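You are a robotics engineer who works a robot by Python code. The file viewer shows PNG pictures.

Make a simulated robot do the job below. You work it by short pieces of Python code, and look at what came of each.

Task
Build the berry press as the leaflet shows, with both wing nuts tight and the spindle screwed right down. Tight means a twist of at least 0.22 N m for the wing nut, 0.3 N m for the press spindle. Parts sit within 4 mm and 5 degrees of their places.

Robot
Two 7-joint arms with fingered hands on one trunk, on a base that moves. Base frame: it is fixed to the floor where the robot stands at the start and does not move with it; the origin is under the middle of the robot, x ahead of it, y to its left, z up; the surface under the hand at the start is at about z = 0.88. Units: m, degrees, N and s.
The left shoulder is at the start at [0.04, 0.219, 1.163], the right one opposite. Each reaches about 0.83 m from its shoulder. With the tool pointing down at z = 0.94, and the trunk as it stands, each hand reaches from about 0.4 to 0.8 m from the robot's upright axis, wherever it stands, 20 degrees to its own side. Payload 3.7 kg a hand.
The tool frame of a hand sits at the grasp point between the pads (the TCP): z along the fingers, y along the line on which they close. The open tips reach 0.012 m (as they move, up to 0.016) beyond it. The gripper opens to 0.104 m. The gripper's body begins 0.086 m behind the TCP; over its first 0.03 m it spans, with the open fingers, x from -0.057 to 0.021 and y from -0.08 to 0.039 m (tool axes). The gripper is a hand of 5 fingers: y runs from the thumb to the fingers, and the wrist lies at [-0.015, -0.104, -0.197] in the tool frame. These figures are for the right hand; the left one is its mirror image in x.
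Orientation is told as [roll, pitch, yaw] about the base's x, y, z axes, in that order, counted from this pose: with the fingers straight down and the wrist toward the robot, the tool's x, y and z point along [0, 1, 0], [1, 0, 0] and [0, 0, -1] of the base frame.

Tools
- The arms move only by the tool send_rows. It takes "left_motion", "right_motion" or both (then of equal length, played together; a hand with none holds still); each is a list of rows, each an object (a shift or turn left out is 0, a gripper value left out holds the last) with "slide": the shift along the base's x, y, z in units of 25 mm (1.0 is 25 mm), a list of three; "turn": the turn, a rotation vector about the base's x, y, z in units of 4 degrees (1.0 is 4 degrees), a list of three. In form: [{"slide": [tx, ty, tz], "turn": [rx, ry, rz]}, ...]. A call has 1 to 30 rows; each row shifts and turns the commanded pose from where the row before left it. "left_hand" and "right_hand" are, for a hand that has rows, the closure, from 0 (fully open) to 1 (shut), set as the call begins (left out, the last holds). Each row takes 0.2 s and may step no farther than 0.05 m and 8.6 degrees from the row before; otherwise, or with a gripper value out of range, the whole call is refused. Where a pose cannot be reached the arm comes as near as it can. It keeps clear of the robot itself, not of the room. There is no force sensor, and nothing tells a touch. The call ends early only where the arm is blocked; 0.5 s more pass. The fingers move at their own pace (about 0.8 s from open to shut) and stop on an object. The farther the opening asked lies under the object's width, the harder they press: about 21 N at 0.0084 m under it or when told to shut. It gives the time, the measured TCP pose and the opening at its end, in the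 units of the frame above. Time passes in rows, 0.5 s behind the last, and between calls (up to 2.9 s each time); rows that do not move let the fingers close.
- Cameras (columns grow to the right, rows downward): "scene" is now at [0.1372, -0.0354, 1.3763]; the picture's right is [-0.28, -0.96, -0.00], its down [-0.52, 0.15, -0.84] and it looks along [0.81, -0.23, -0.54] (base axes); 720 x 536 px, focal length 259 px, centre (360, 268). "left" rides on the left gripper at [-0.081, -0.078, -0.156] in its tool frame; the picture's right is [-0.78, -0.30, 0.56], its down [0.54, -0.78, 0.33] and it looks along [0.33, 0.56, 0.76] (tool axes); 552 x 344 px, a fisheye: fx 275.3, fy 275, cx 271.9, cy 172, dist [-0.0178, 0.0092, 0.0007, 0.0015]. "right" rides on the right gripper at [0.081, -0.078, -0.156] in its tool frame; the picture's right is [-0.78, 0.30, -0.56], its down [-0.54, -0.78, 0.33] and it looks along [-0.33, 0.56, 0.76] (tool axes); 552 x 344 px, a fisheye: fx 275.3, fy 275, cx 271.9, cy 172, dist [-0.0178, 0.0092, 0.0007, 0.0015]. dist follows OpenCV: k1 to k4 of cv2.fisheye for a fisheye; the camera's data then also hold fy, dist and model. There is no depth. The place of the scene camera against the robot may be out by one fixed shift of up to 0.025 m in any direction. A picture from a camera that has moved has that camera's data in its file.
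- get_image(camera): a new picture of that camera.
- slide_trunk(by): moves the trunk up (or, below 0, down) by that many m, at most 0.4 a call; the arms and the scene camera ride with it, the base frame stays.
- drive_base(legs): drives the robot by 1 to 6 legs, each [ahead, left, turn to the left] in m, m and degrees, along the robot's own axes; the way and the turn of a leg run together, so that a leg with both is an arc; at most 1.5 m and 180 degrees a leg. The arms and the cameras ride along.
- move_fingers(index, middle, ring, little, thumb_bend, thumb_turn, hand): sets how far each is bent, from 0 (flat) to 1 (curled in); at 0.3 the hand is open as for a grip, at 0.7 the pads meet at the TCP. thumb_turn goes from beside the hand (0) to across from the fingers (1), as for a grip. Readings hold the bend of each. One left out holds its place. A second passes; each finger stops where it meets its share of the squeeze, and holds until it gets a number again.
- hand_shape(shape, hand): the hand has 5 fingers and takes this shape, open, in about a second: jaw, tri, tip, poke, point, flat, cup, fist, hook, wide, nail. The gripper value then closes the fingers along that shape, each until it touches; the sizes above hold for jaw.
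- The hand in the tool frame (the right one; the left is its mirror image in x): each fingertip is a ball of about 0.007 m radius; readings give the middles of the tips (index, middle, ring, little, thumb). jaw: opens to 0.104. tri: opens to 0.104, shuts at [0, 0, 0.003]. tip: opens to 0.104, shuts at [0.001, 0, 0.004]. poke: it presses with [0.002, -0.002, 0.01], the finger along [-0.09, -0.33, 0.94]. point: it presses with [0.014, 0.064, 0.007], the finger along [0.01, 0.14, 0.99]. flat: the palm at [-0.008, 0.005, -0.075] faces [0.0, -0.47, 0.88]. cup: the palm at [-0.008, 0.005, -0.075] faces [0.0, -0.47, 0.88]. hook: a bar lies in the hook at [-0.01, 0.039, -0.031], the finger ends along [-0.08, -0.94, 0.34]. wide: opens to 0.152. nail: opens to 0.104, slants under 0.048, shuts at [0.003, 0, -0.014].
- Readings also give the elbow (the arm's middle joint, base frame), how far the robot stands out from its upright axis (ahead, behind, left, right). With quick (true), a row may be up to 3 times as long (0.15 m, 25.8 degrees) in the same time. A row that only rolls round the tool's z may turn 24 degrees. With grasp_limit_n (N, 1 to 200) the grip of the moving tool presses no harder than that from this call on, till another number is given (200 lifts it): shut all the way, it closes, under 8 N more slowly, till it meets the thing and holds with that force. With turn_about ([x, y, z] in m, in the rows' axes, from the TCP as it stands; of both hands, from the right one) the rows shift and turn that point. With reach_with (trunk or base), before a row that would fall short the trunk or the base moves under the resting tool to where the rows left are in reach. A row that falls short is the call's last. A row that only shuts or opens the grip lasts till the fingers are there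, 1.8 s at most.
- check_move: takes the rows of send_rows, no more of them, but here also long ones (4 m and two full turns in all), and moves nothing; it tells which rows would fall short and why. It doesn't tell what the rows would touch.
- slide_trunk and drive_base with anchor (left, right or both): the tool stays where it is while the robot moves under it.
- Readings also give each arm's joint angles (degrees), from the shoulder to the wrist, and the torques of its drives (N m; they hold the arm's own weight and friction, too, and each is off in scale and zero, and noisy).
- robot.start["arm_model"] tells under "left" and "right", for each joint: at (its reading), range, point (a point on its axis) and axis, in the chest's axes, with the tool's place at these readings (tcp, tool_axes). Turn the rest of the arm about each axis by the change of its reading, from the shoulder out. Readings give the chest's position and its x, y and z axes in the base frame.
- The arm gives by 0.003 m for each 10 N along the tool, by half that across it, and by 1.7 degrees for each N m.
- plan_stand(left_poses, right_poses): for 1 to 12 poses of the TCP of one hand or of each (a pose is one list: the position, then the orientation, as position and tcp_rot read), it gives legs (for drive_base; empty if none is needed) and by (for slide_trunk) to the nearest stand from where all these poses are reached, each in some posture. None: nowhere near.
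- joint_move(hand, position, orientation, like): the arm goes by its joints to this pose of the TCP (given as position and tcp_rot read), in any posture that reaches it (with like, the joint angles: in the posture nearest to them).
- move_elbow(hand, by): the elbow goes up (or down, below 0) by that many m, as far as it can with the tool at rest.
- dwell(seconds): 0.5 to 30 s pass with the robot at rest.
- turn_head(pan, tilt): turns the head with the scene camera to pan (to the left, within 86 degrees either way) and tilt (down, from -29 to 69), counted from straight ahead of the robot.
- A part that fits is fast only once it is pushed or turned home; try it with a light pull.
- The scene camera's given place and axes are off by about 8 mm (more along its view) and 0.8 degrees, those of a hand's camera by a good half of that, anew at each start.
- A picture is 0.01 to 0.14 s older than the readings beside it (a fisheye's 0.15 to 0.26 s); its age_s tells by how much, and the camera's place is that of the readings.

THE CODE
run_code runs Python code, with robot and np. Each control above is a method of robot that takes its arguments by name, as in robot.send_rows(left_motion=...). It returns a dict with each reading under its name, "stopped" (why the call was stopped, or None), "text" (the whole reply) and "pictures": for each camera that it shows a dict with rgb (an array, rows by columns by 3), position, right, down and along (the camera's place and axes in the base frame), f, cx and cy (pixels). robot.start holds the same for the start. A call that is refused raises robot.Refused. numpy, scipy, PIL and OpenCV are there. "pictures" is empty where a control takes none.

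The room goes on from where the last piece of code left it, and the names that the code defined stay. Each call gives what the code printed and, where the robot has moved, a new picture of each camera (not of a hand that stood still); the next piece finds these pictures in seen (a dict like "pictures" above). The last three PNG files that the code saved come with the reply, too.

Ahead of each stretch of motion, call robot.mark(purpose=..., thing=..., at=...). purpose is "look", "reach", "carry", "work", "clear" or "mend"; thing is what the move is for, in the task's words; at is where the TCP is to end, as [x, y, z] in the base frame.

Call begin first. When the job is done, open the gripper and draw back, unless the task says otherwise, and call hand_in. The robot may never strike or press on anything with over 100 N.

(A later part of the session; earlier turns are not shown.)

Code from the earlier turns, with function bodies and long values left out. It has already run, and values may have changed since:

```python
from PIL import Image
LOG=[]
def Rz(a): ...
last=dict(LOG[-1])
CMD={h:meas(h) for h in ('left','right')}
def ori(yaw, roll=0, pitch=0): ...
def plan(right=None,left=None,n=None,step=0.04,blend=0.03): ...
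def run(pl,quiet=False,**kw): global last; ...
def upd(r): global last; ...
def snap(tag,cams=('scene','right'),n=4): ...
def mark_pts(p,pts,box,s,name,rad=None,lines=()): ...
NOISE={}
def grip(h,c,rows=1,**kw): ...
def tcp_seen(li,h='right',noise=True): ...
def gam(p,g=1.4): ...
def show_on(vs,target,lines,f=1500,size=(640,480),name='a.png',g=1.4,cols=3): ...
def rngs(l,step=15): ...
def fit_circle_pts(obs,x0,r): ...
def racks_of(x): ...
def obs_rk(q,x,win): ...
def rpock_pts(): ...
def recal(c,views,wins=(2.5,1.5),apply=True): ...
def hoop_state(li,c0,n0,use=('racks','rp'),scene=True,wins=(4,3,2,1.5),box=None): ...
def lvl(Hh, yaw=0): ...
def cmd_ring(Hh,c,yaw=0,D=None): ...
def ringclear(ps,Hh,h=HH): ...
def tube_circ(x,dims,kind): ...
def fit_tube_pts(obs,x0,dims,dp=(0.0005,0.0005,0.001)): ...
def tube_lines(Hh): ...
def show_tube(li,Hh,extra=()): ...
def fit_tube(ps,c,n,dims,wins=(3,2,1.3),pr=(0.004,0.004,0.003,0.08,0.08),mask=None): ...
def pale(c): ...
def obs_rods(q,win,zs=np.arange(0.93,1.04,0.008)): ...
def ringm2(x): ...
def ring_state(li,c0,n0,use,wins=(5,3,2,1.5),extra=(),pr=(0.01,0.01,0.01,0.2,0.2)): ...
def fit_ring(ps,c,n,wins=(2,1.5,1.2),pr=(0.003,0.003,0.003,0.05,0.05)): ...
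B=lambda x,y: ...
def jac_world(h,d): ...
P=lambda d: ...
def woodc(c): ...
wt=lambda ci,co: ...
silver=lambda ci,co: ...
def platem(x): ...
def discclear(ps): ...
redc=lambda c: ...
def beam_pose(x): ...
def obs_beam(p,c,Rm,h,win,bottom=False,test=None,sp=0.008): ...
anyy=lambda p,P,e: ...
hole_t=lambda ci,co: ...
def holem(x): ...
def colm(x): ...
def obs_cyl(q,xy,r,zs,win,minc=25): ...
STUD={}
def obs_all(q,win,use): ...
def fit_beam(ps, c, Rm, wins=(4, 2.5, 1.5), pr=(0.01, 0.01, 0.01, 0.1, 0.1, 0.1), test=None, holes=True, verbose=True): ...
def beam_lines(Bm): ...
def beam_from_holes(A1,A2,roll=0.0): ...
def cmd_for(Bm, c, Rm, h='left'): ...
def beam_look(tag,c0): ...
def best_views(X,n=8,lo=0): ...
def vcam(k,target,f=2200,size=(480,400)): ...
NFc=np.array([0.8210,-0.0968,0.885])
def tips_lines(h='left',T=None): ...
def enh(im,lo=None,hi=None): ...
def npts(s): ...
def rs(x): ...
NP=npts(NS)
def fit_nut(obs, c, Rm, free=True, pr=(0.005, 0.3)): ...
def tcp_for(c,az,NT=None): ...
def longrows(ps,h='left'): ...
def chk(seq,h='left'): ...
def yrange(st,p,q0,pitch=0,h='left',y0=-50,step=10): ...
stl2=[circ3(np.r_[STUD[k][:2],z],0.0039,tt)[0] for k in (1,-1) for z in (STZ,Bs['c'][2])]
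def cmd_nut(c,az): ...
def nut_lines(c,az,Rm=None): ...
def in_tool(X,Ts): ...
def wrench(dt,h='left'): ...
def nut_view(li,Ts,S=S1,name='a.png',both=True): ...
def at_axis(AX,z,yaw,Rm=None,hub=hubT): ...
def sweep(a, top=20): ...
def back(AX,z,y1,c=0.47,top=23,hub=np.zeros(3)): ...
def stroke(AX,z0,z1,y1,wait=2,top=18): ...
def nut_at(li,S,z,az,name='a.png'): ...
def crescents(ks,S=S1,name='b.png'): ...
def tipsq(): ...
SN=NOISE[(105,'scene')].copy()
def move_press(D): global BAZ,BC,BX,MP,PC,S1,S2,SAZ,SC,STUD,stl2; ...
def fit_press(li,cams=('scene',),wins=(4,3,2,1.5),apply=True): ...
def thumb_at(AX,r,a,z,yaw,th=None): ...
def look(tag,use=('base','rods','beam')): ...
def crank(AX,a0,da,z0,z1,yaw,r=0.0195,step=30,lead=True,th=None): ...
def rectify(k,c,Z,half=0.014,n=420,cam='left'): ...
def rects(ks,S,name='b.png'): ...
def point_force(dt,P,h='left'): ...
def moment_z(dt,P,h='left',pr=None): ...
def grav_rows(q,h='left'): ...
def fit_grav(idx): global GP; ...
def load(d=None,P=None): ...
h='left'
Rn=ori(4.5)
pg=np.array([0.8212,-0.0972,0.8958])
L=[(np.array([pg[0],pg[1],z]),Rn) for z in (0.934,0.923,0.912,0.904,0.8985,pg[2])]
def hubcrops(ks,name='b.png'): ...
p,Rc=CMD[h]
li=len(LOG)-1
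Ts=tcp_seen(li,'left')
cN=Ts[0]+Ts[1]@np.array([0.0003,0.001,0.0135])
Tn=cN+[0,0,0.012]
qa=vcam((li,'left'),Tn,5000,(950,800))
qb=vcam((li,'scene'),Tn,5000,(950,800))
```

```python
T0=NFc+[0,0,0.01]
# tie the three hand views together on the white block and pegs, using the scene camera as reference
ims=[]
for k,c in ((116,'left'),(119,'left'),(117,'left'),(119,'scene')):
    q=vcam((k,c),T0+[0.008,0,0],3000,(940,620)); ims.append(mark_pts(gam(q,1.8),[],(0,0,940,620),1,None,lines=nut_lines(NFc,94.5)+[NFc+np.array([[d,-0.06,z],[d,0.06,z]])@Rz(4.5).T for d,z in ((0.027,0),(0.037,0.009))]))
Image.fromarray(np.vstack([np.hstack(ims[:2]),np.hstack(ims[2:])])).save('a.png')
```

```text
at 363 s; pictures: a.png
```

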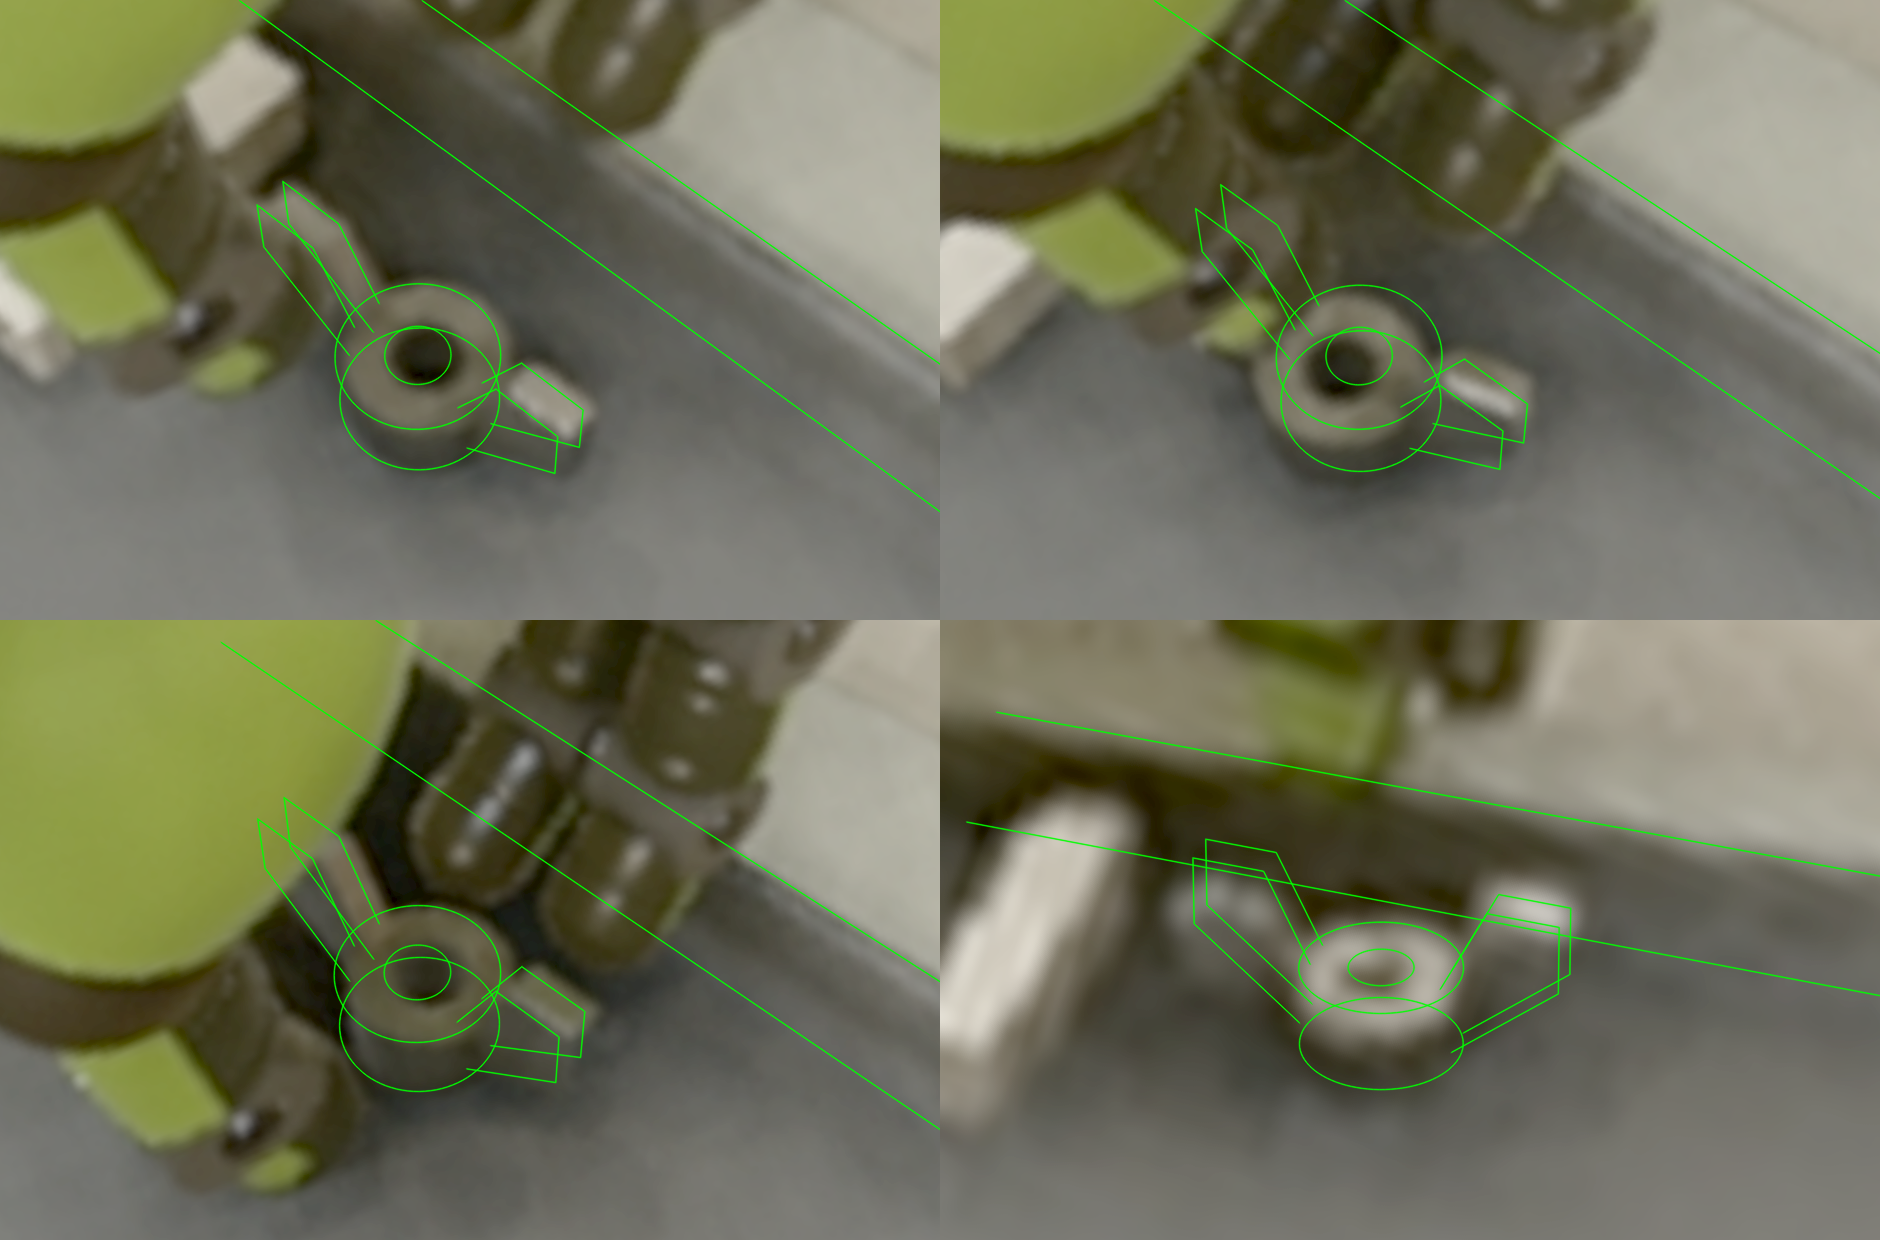

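```python
NFc=np.array([0.8188,-0.0966,0.885]); Rn=ori(6)
pg=np.array([0.8168,-0.0969,0.8958])
robot.mark(purpose='mend',thing='wing nut',at=pg.tolist())
L=[(np.array([pg[0],pg[1],z]),Rn) for z in (0.938,0.933,0.923,0.912,0.904,0.8985,pg[2])]
run({h:L},left_hand=0.735); tipsq(); print('load',load())
d=snap('around far nut 2',('scene','left')); li=len(LOG)-1; NOISE[(li,'scene')]=SN
Ts=tcp_seen(li,'left'); print('seen',np.round(Ts[0],4))
show_on([(li,'left'),(li,'scene')],NFc+[0,0,0.015],nut_lines(NFc,106)+tips_lines('left',Ts),f=2400,size=(900,700),name='a.png',cols=2,g=1.8)
```

```text
left t 364.7 at [ 0.816  -0.0967  0.8987] rot [0.1, -0.2, 6.2] meas-cmd mm [-0.8  0.2  2.9] deg [ 0.1 -0.2  0.2] open 0.0261 q [ 104   78 -120   74   69  -46   49]
tips [[-0.0092, 0.0203, 0.004], [0.0095, 0.0201, 0.0042], [0.0001, -0.0221, 0.0027]] tq [7.41, -4.15, 5.97, -0.04, -0.05, 0.28, 0.03]
load (array([ 1.51, -0.9 , -6.33,  0.06, -0.01,  0.06]), 0.09)
LOG 120 around far nut 2
seen [ 0.8161 -0.0965  0.8999]
at 365 s; pictures: scene, left, a.png
```

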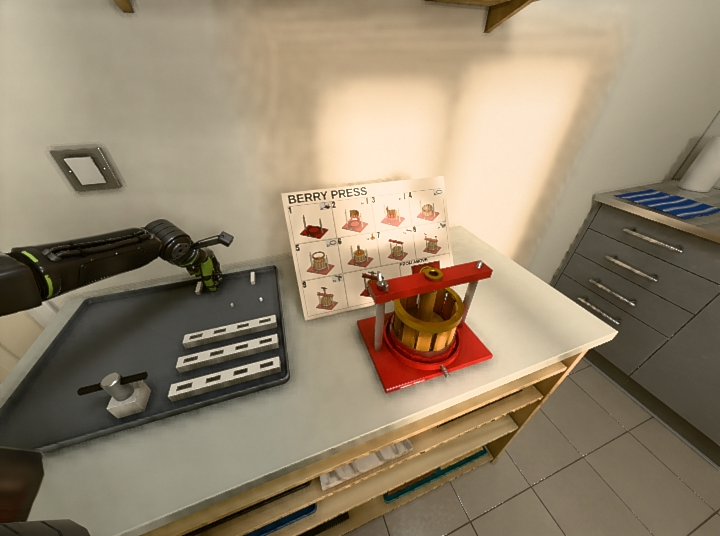

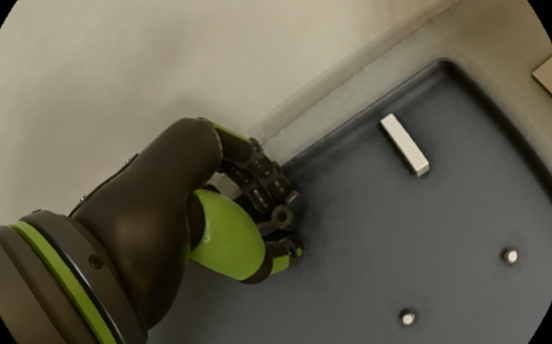

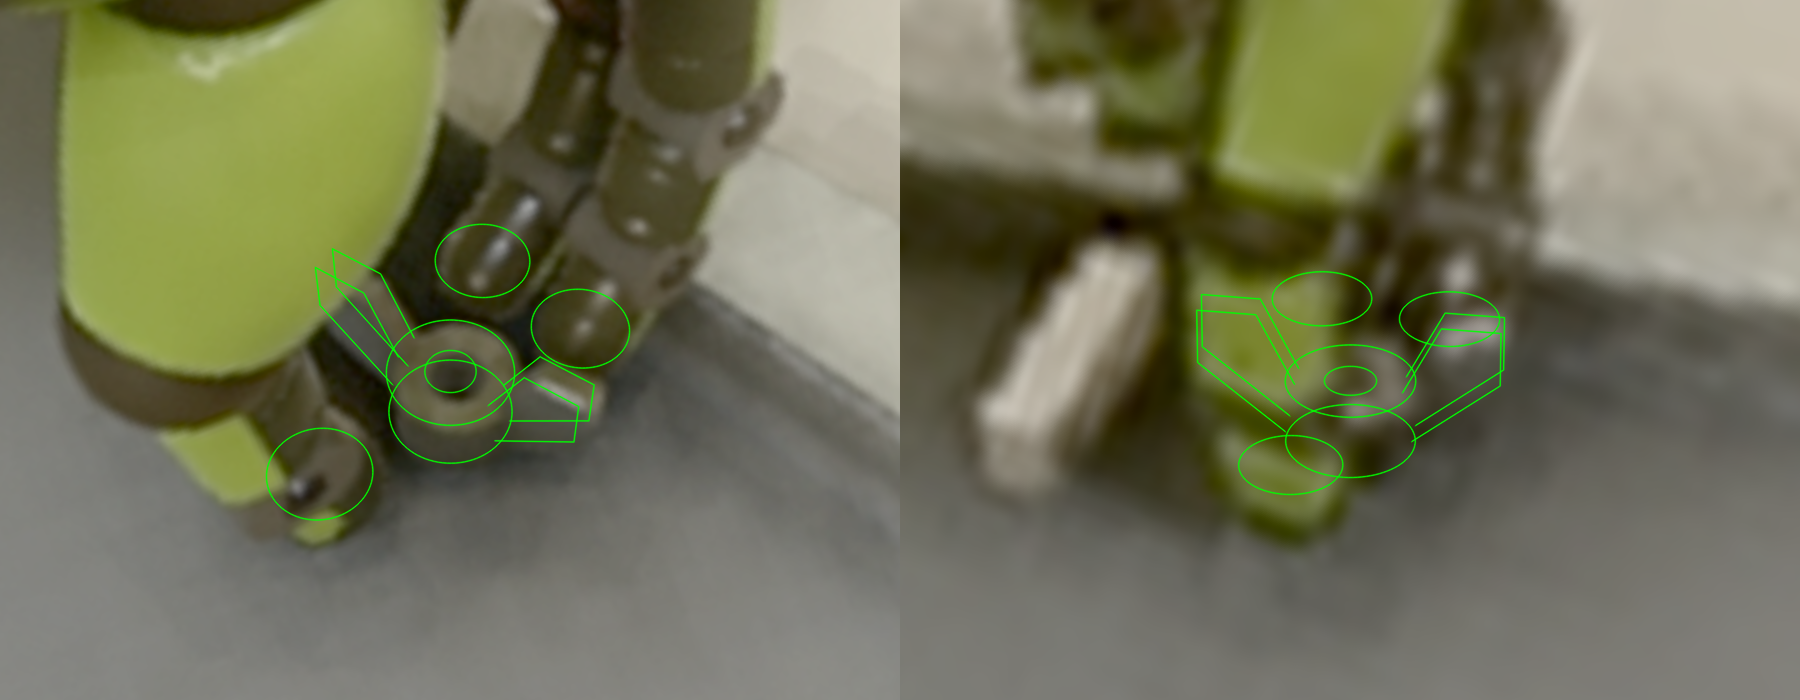

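```python
for i in (86,93,94,95,96,115,116,117,118,119,120): print(i,LOG[i]['tag'],load(LOG[i])[0],LOG[i]['left_position'])
ims=[]
for k in (94,95,96,117,118,120):
    p=LOG[k]['pics']['left']; ims.append(enh(mark_pts(p,[],(240,170,320,270),6,None),5,130))
Image.fromarray(np.vstack([np.hstack(ims[:3]),np.hstack(ims[3:])])).save('a.png')
```

```text
86 beam gripped [-0.26  1.4   0.52 -0.07 -0.04 -0.01] [0.7047, -0.0179, 0.8982]
93 over near nut [ 0.76 -0.27 -0.17  0.02  0.04  0.03] [0.6301, 0.1614, 0.9424]
94 around near nut [ 0.29  0.07  0.51 -0.01  0.06 -0.09] [0.6305, 0.1623, 0.8956]
95 near nut gripped [-0.68  0.07  1.67  0.03  0.1  -0.08] [0.6305, 0.1623, 0.896]
96 near nut lifted [-0.39  0.43  1.78 -0.01  0.08 -0.1 ] [0.632, 0.1619, 0.9384]
115 nut1 released [-0.42 -1.12 -1.61  0.06 -0.03 -0.02] [0.5175, -0.4797, 1.1184]
116 over far nut [ 0.35 -1.2  -0.94  0.21  0.01  0.17] [0.8192, -0.0987, 0.9401]
117 around far nut [ 1.99 -0.69 -7.15  0.06  0.01  0.08] [0.8194, -0.0972, 0.9001]
118 far nut gripped [-0.32 -0.81 -3.69  0.06  0.03 -0.02] [0.8216, -0.0978, 0.8999]
119 far nut lifted [ 1.41 -0.63 -1.92  0.03  0.06  0.  ] [0.8154, -0.0981, 0.9397]
120 around far nut 2 [ 1.51 -0.9  -6.33  0.06 -0.01  0.06] [0.816, -0.0967, 0.8987]
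at 365 s; pictures: a.png
```

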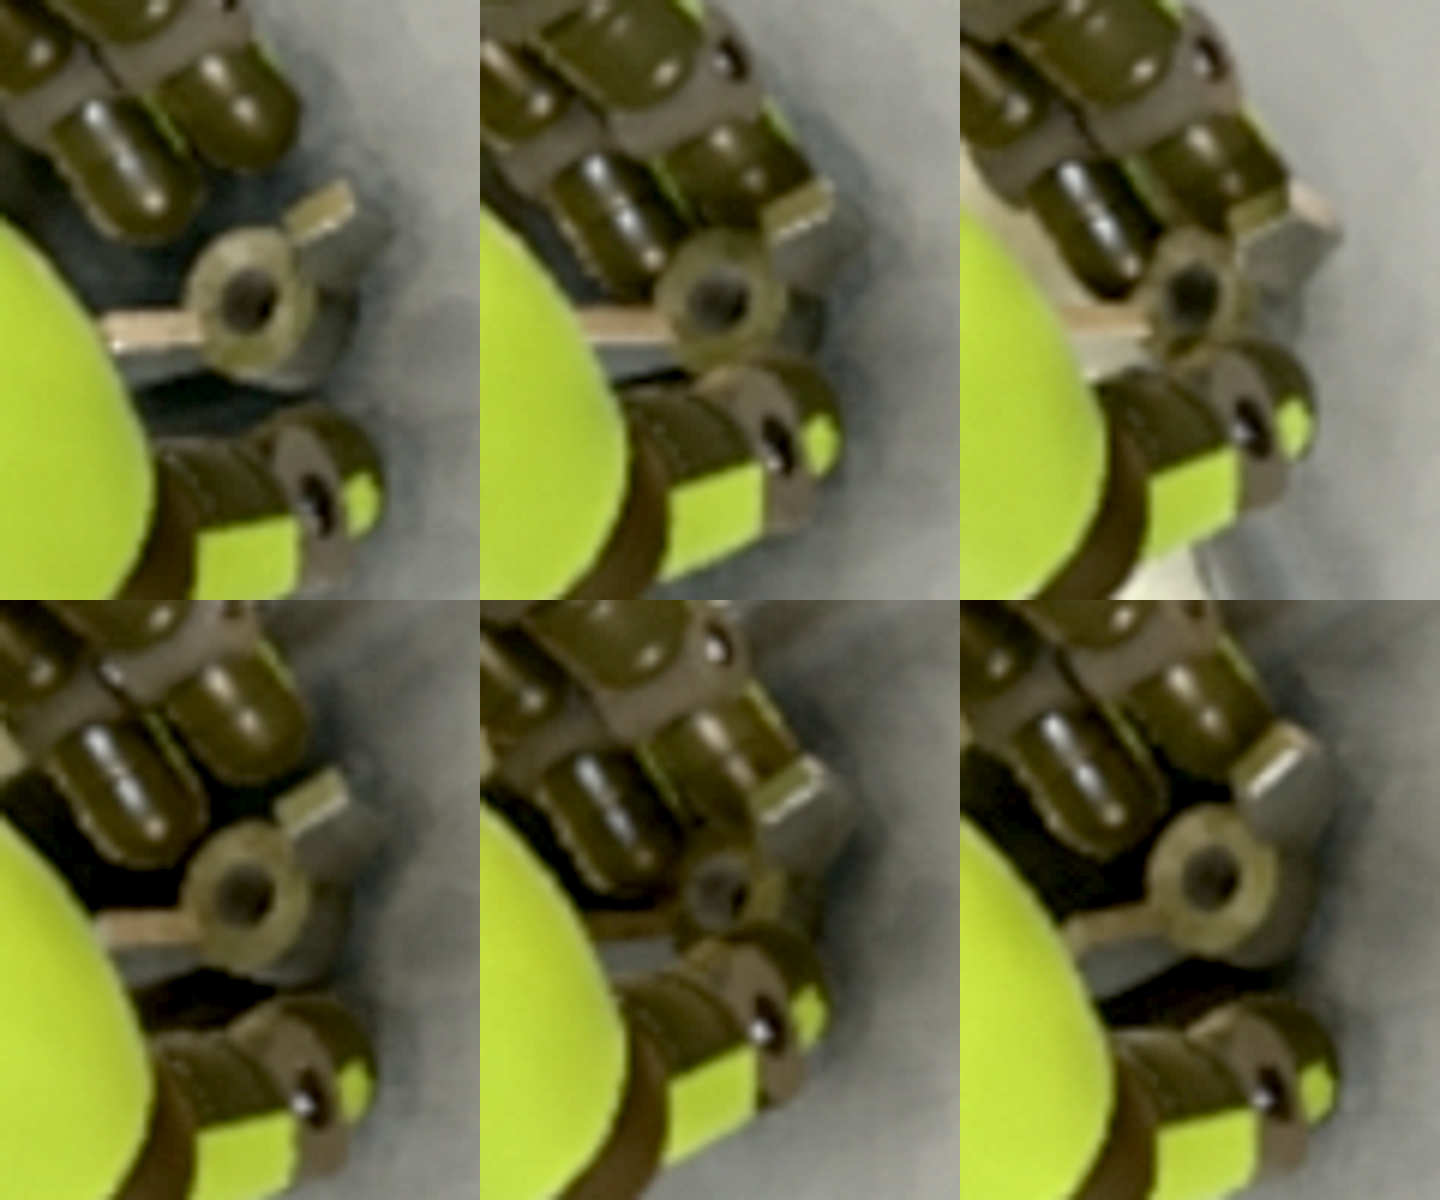

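```python
Rn=ori(8,0,-3.3); pg2=np.array([0.8186,-0.0969,0.8963])
run({h:[(pg2+[-0.0005,0,0.0008],Rn),(pg2,Rn)]}); tipsq(); print('load',load())
grip(h,1.0,grasp_limit_n=6); print('load',load())
d=snap('far nut gripped 2',('scene','left')); li=len(LOG)-1; NOISE[(li,'scene')]=SN
def hubcrops(ks,name='a.png'): Image.fromarray(np.hstack([enh(mark_pts(LOG[k]['pics']['left'],[],(240,170,320,270),6,None),5,130) for k in ks])).save(name)
hubcrops((95,96,118,li))
```

```text
left t 365.5 at [ 0.8171 -0.0968  0.8985] rot [0.1, -3.5, 8.1] meas-cmd mm [-1.5  0.1  2.2] deg [ 0.1 -0.2  0.1] open 0.0266 q [ 103   79 -120   78   62  -46   57]
tips [[-0.0092, 0.0203, 0.004], [0.0095, 0.0201, 0.0042], [0.0001, -0.0221, 0.0027]] tq [8.22, -4.67, 6.98, -1.52, -0.26, 0.49, -0.07]
load (array([ 3.25, -0.01, -4.45,  0.01,  0.06, -0.08]), 0.09)
left t 366.2 at [ 0.8172 -0.0971  0.8982] rot [0.1, -3.2, 8.0] meas-cmd mm [-1.4 -0.2  1.9] deg [0.1 0.1 0. ] open 0.0106 q [ 103   79 -120   78   62  -46   57]
tips [[-0.0095, 0.0119, 0.0056], [0.0083, 0.0123, 0.0032], [-0.0002, -0.015, 0.0029]] bend [0.65, 0.66, 0.95, 0.96, 0.65, 1.0]
load (array([-1.04, -0.35, -0.32,  0.05,  0.04,  0.05]), 0.09)
LOG 121 far nut gripped 2
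at 366 s; pictures: scene, left, a.png
```

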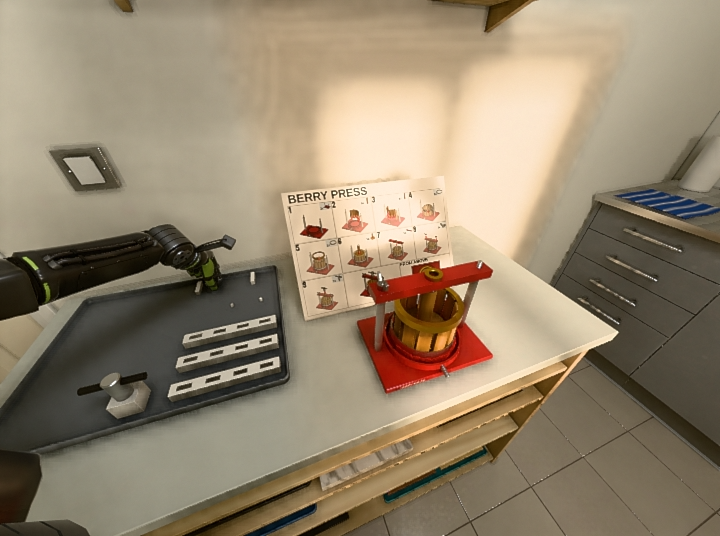

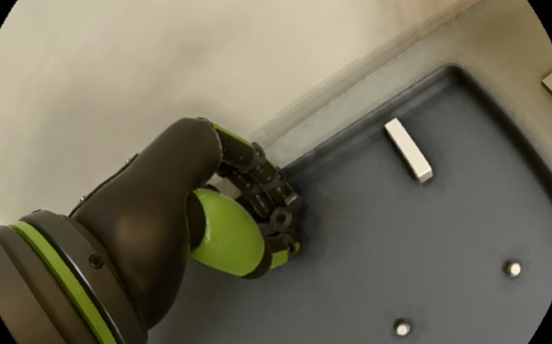

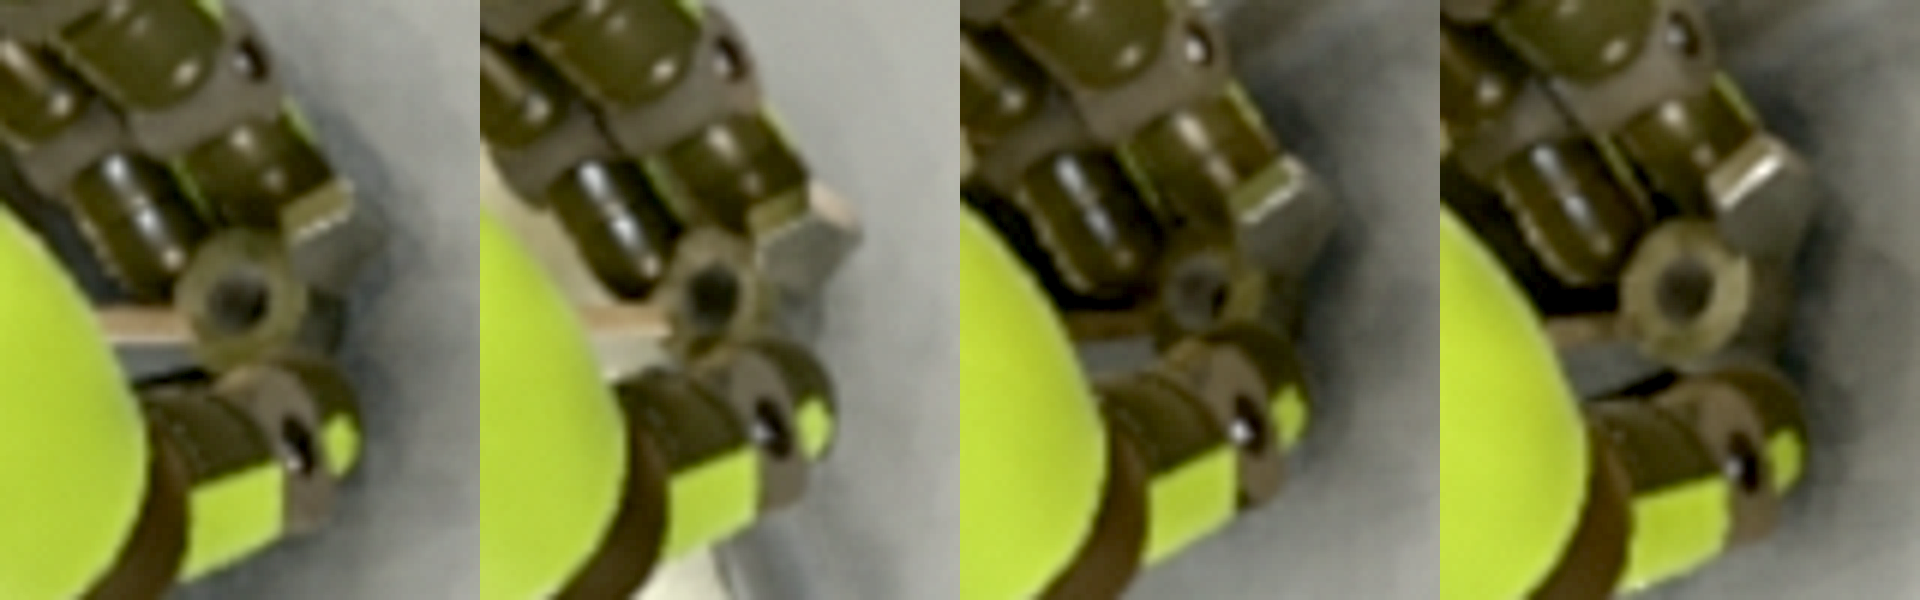

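```python
upd(robot.dwell(seconds=0.5)); tipsq(); print(last['left_opening'],'load',load())
d=snap('far nut gripped 3',('scene','left')); li=len(LOG)-1; NOISE[(li,'scene')]=SN
hubcrops((95,118,121,li))
```

```text
tips [[-0.0089, 0.0106, 0.0042], [0.0083, 0.0123, 0.0032], [0.0, -0.0144, 0.0033]] tq [8.78, -3.34, 6.82, -0.75, -0.44, 0.56, 0.1]
0.0115 load (array([ 3.57,  0.01, -4.04,  0.01, -0.03,  0.08]), 0.09)
LOG 122 far nut gripped 3
at 367 s; pictures: scene, a.png
```

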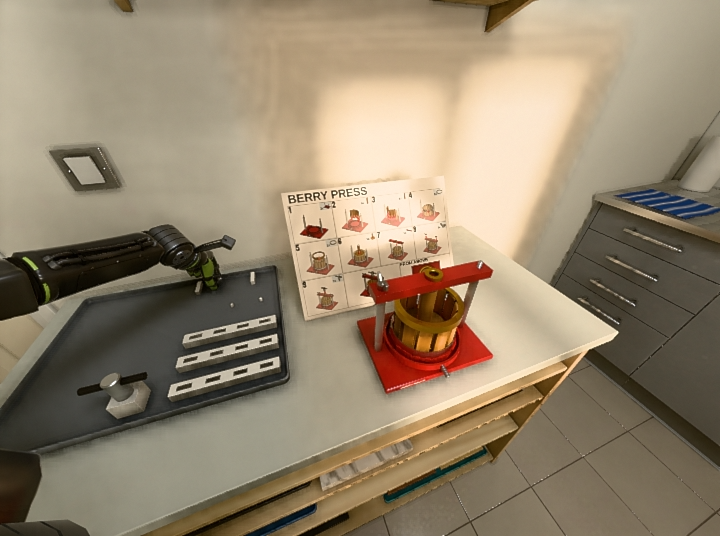

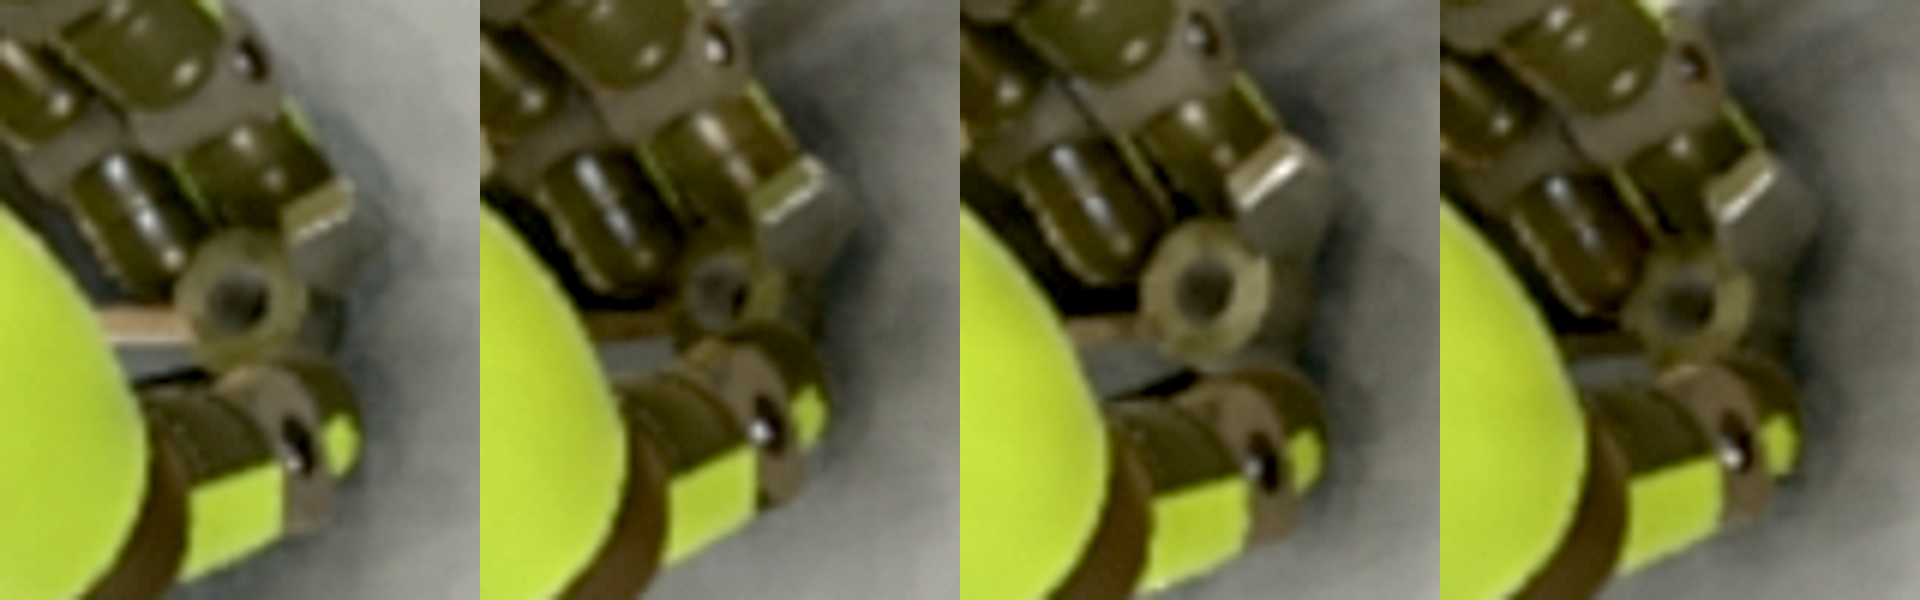

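```python
robot.mark(purpose='carry',thing='wing nut',at=[STUD[-1][0],STUD[-1][1],1.081])
p,Rc=CMD[h]
run({h:[(p+[-dx,0,z],Rc) for z,dx in ((0.003,0),(0.008,0),(0.016,0),(0.026,0.001),(0.036,0.002))]}); tipsq()
d=snap('far nut lifted 2',('scene','left')); li=len(LOG)-1; NOISE[(li,'scene')]=SN
Ts=tcp_seen(li,'left'); print('seen',np.round(Ts[0],4))
hubcrops((96,97,122,li),'b.png')
cN=Ts[0]+Ts[1]@np.array([0.0003,0.001,0.0135]); Tn=cN+[0,0,0.012]
qa=vcam((li,'left'),Tn,5000,(950,800)); qb=vcam((li,'scene'),Tn,5000,(950,800))
Image.fromarray(np.hstack([enh(qa['rgb'],10,130),enh(qb['rgb'],10,150)])).save('a.png')
```

```text
left t 368.1 at [ 0.8154 -0.0963  0.9333] rot [0.0, -3.4, 8.1] meas-cmd mm [-1.2  0.6  1. ] deg [ 0.  -0.1  0.1] open 0.0097 q [ 107   81 -117   80   63  -52   52]
tips [[-0.0089, 0.0106, 0.0042], [0.0094, 0.0111, 0.004], [0.0, -0.0144, 0.0033]] tq [9.6, -4.93, 8.15, -0.26, -0.39, 0.43, 0.06]
LOG 123 far nut lifted 2
seen [ 0.8152 -0.0967  0.9335]
at 368 s; pictures: scene, left, b.png, a.png
```

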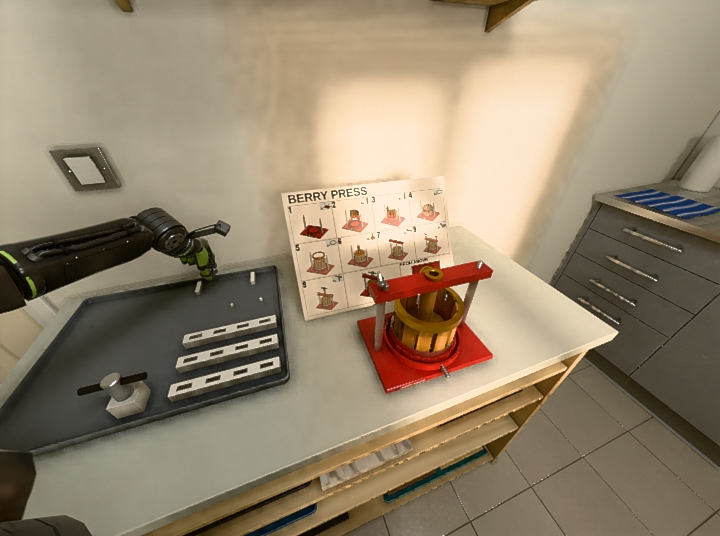

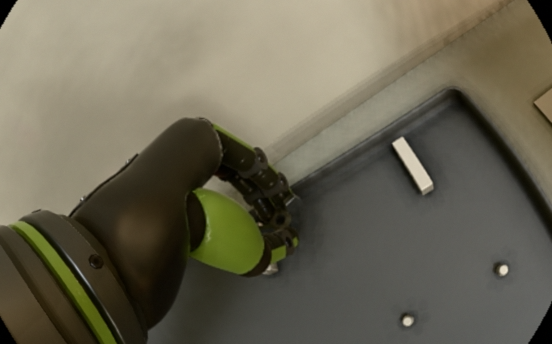

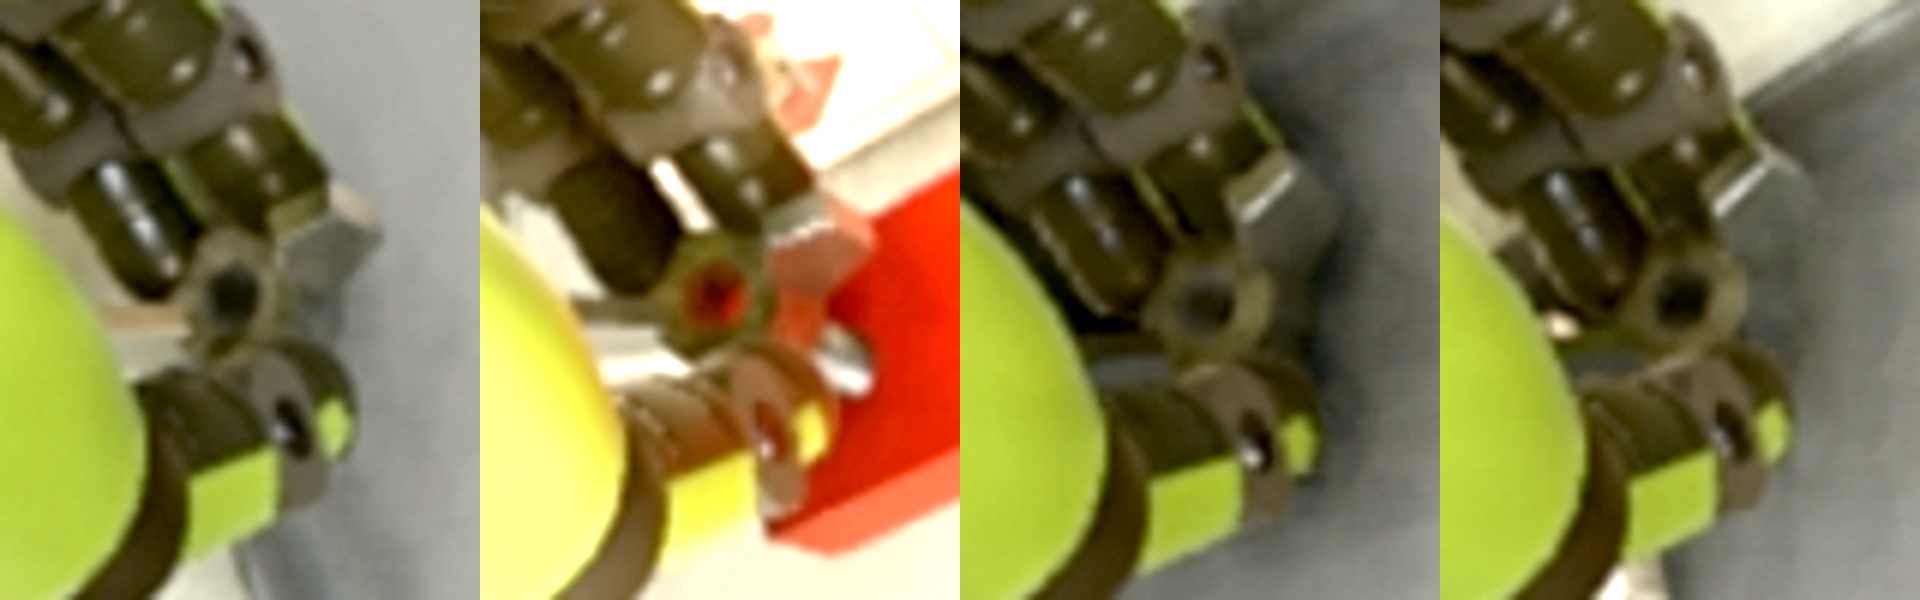

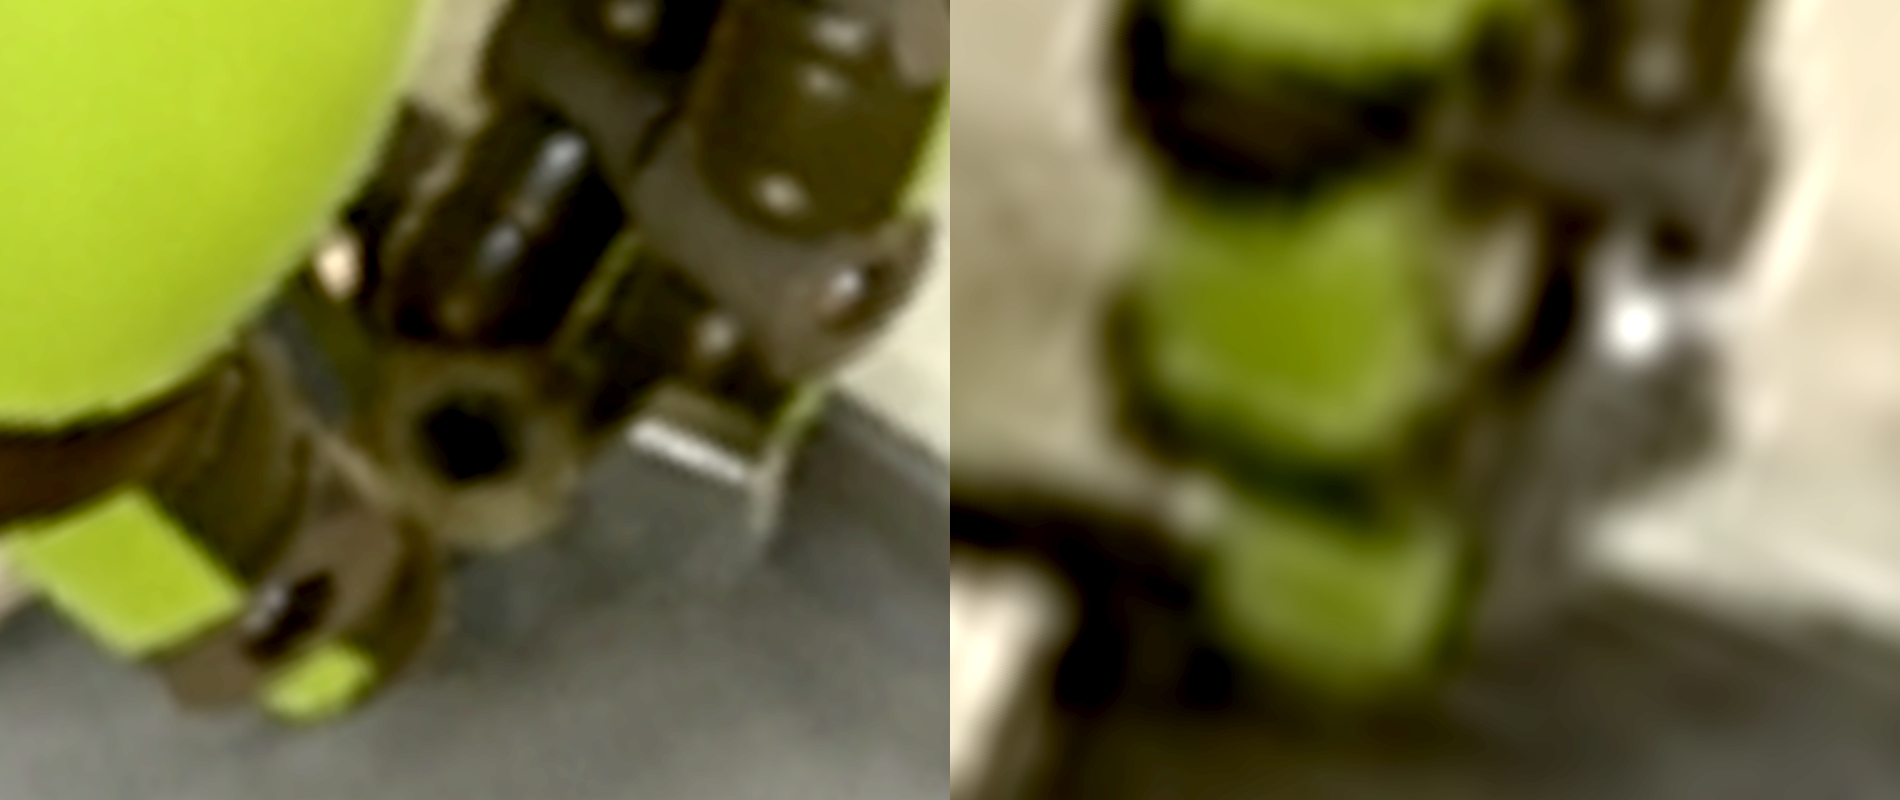

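```python
o={'hole':(467,438),'inm+':(630,434),'inm-':(662,388),'outm+':(757,477),'outm-':(787,430),'botm+':(752,553)}
Nq=fit_nut([(qa,o,15.)],cN,Rz(106),pr=(0.002,0.1))
Rt=Ts[1].T@Nq['R']; NT=dict(c=np.array([0.0003,0.0008,0.0040])-Rt@NP['hole'],R=Rt); print(NT, in_tool(Nq['c']+Nq['R']@NP['hole'],Ts))
daz=float(np.degrees(np.arctan2(Nq['R'][1,0],Nq['R'][0,0])))-8; print('nut az - yaw',daz)
for y0 in (30,15,0):
    az0=y0+daz
    wps=[(np.array([0.78,-0.11,1.02]),ori(8,0,-3.3)),(np.array([0.60,-0.33,1.125]),tcp_for(S2,az0)[1]),tcp_for(S2+[0,0.02,0.035],az0),tcp_for(S2+[0,0,0.004],az0)]
    pl=plan(left=wps,step=0.045)
    seq=pl['left']; n0=len(seq); seq=seq+[tcp_for(S2-[0,0,0.008],az0-a) for a in np.arange(1,31-n0)*16]
    print(y0,n0,chk(seq))
```

```text
nut underside [ 0.8161 -0.097   0.92  ] hole top [ 0.8156 -0.0971  0.9299] axis lean xy deg [-3.2 -0.7] az 112.9 rms mm 0.16 sd deg [1.3 1.8 1.3]
{'c': array([0.0003, 0.0008, 0.014 ]), 'R': array([[ 0.9667, -0.256 , -0.0045],
       [-0.256 , -0.9667,  0.0014],
       [-0.0047, -0.0002, -1.    ]])} [-0.0004  0.0001  0.0036]
nut az - yaw 104.92965401121141
30 20 ['every row is in reach']
15 20 ['left hand would fall short: row 30 (row 30: the arm is stretched; short by 0.0 m and 7.0 degrees; no clear posture reaches the last pose from here; it does with the base 0.1 m ahead and 0.0 to the left; it does with the tool turned by [-5.0, -30.0, 0.0] degrees about the base axes; with reach_with the robot looks for a place from which the rows are in reach)']
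0 20 ['left hand would fall short: row 29, 30 (row 29: the arm is stretched; short by 0.001 m and 6.0 degrees; no clear posture reaches the last pose from here; it does with the base 0.1 m ahead and 0.0 to the left; it does with the tool turned by [-13.0, -27.0, 0.0] degrees about the base axes; with reach_with the robot looks for a place from which the rows are in reach)']
at 368 s; pictures: scene
```

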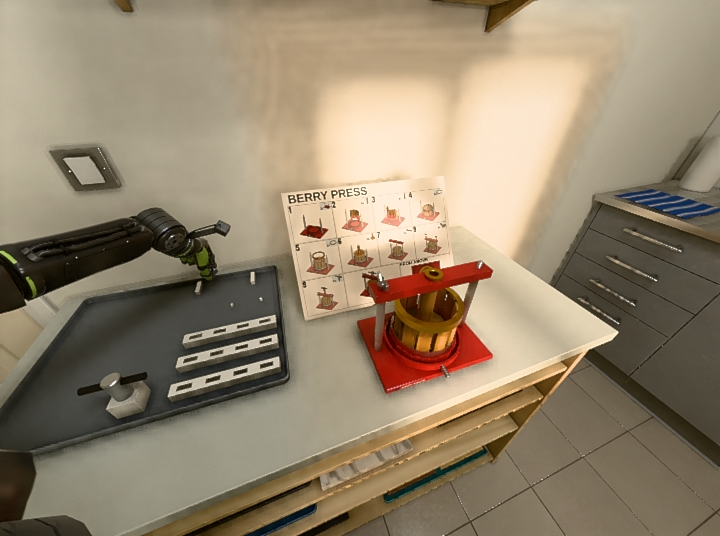

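```python
az0=15+daz; BIAS=np.array([-0.0018,0.0003,0.0015])
NT['R']=ori(15).T@Rz(az0)
wps=[(np.array([0.79,-0.105,1.0]),ori(8,0,-2)),(np.array([0.60,-0.31,1.125]),ori(13)),cmd_nut(S2+[0.006,0.04,0.036],az0),cmd_nut(S2+[0,0,0.022],az0)]
pl=plan(left=wps,step=0.036)
L=pl[h]+[cmd_nut(S2+[0,0,z],az0) for z in (0.013,0.007,0.005)]
print(len(L),chk(L))
run({h:L}); tipsq()
li,Ts=look('nut2 hover')
cN=Ts[0]+Ts[1]@NT['c']; RN=Ts[1]@NT['R']; print(cN,S2)
Tn=cN+[0,0,0.008]
show_on([(li,'left'),(li,'scene')],Tn,nut_lines(cN,0,RN)+stl2,f=4000,size=(950,800),name='a.png',cols=2,g=1.5)
show_on([(li,'left'),(li,'scene')],Tn,[],f=4000,size=(950,800),name='b.png',cols=2,g=1.5)
```

```text
27 ['every row is in reach']
left t 374.5 at [ 0.5392 -0.6836  1.0943] rot [-0.1, -0.1, 15.0] meas-cmd mm [ 0.8 -0.4  1.3] deg [-0.1 -0.1 -0. ] open 0.0098 q [ 110   -7  -98   52   75 -104  102]
tips [[-0.0089, 0.0098, 0.0032], [0.009, 0.0104, 0.002], [0.0, -0.0144, 0.0033]] tq [17.97, 3.13, 4.53, -2.29, -0.54, -0.08, 0.05]
LOG 124 nut2 hover
124 press moved mm,deg [-0.09 -0.29  0.13] n 184 med 0.28 S1 [ 0.5155 -0.4838  1.0755] SC [ 0.5265 -0.5832] az 96.29
124 left reg [('base', 126), ('rod', 5), ('beam', 2)] [ 0.3 -0.5 -0.8] [0.04 0.06 0.  ] med 0.19
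seen [ 0.537  -0.6847  1.0943] seen-cmd [-1.4 -1.5  1.3] [-0.  -0.1 14.9]
[ 0.5377 -0.6841  1.0803] [ 0.5373 -0.6824  1.0755]
at 375 s; pictures: scene, left, a.png, b.png
```

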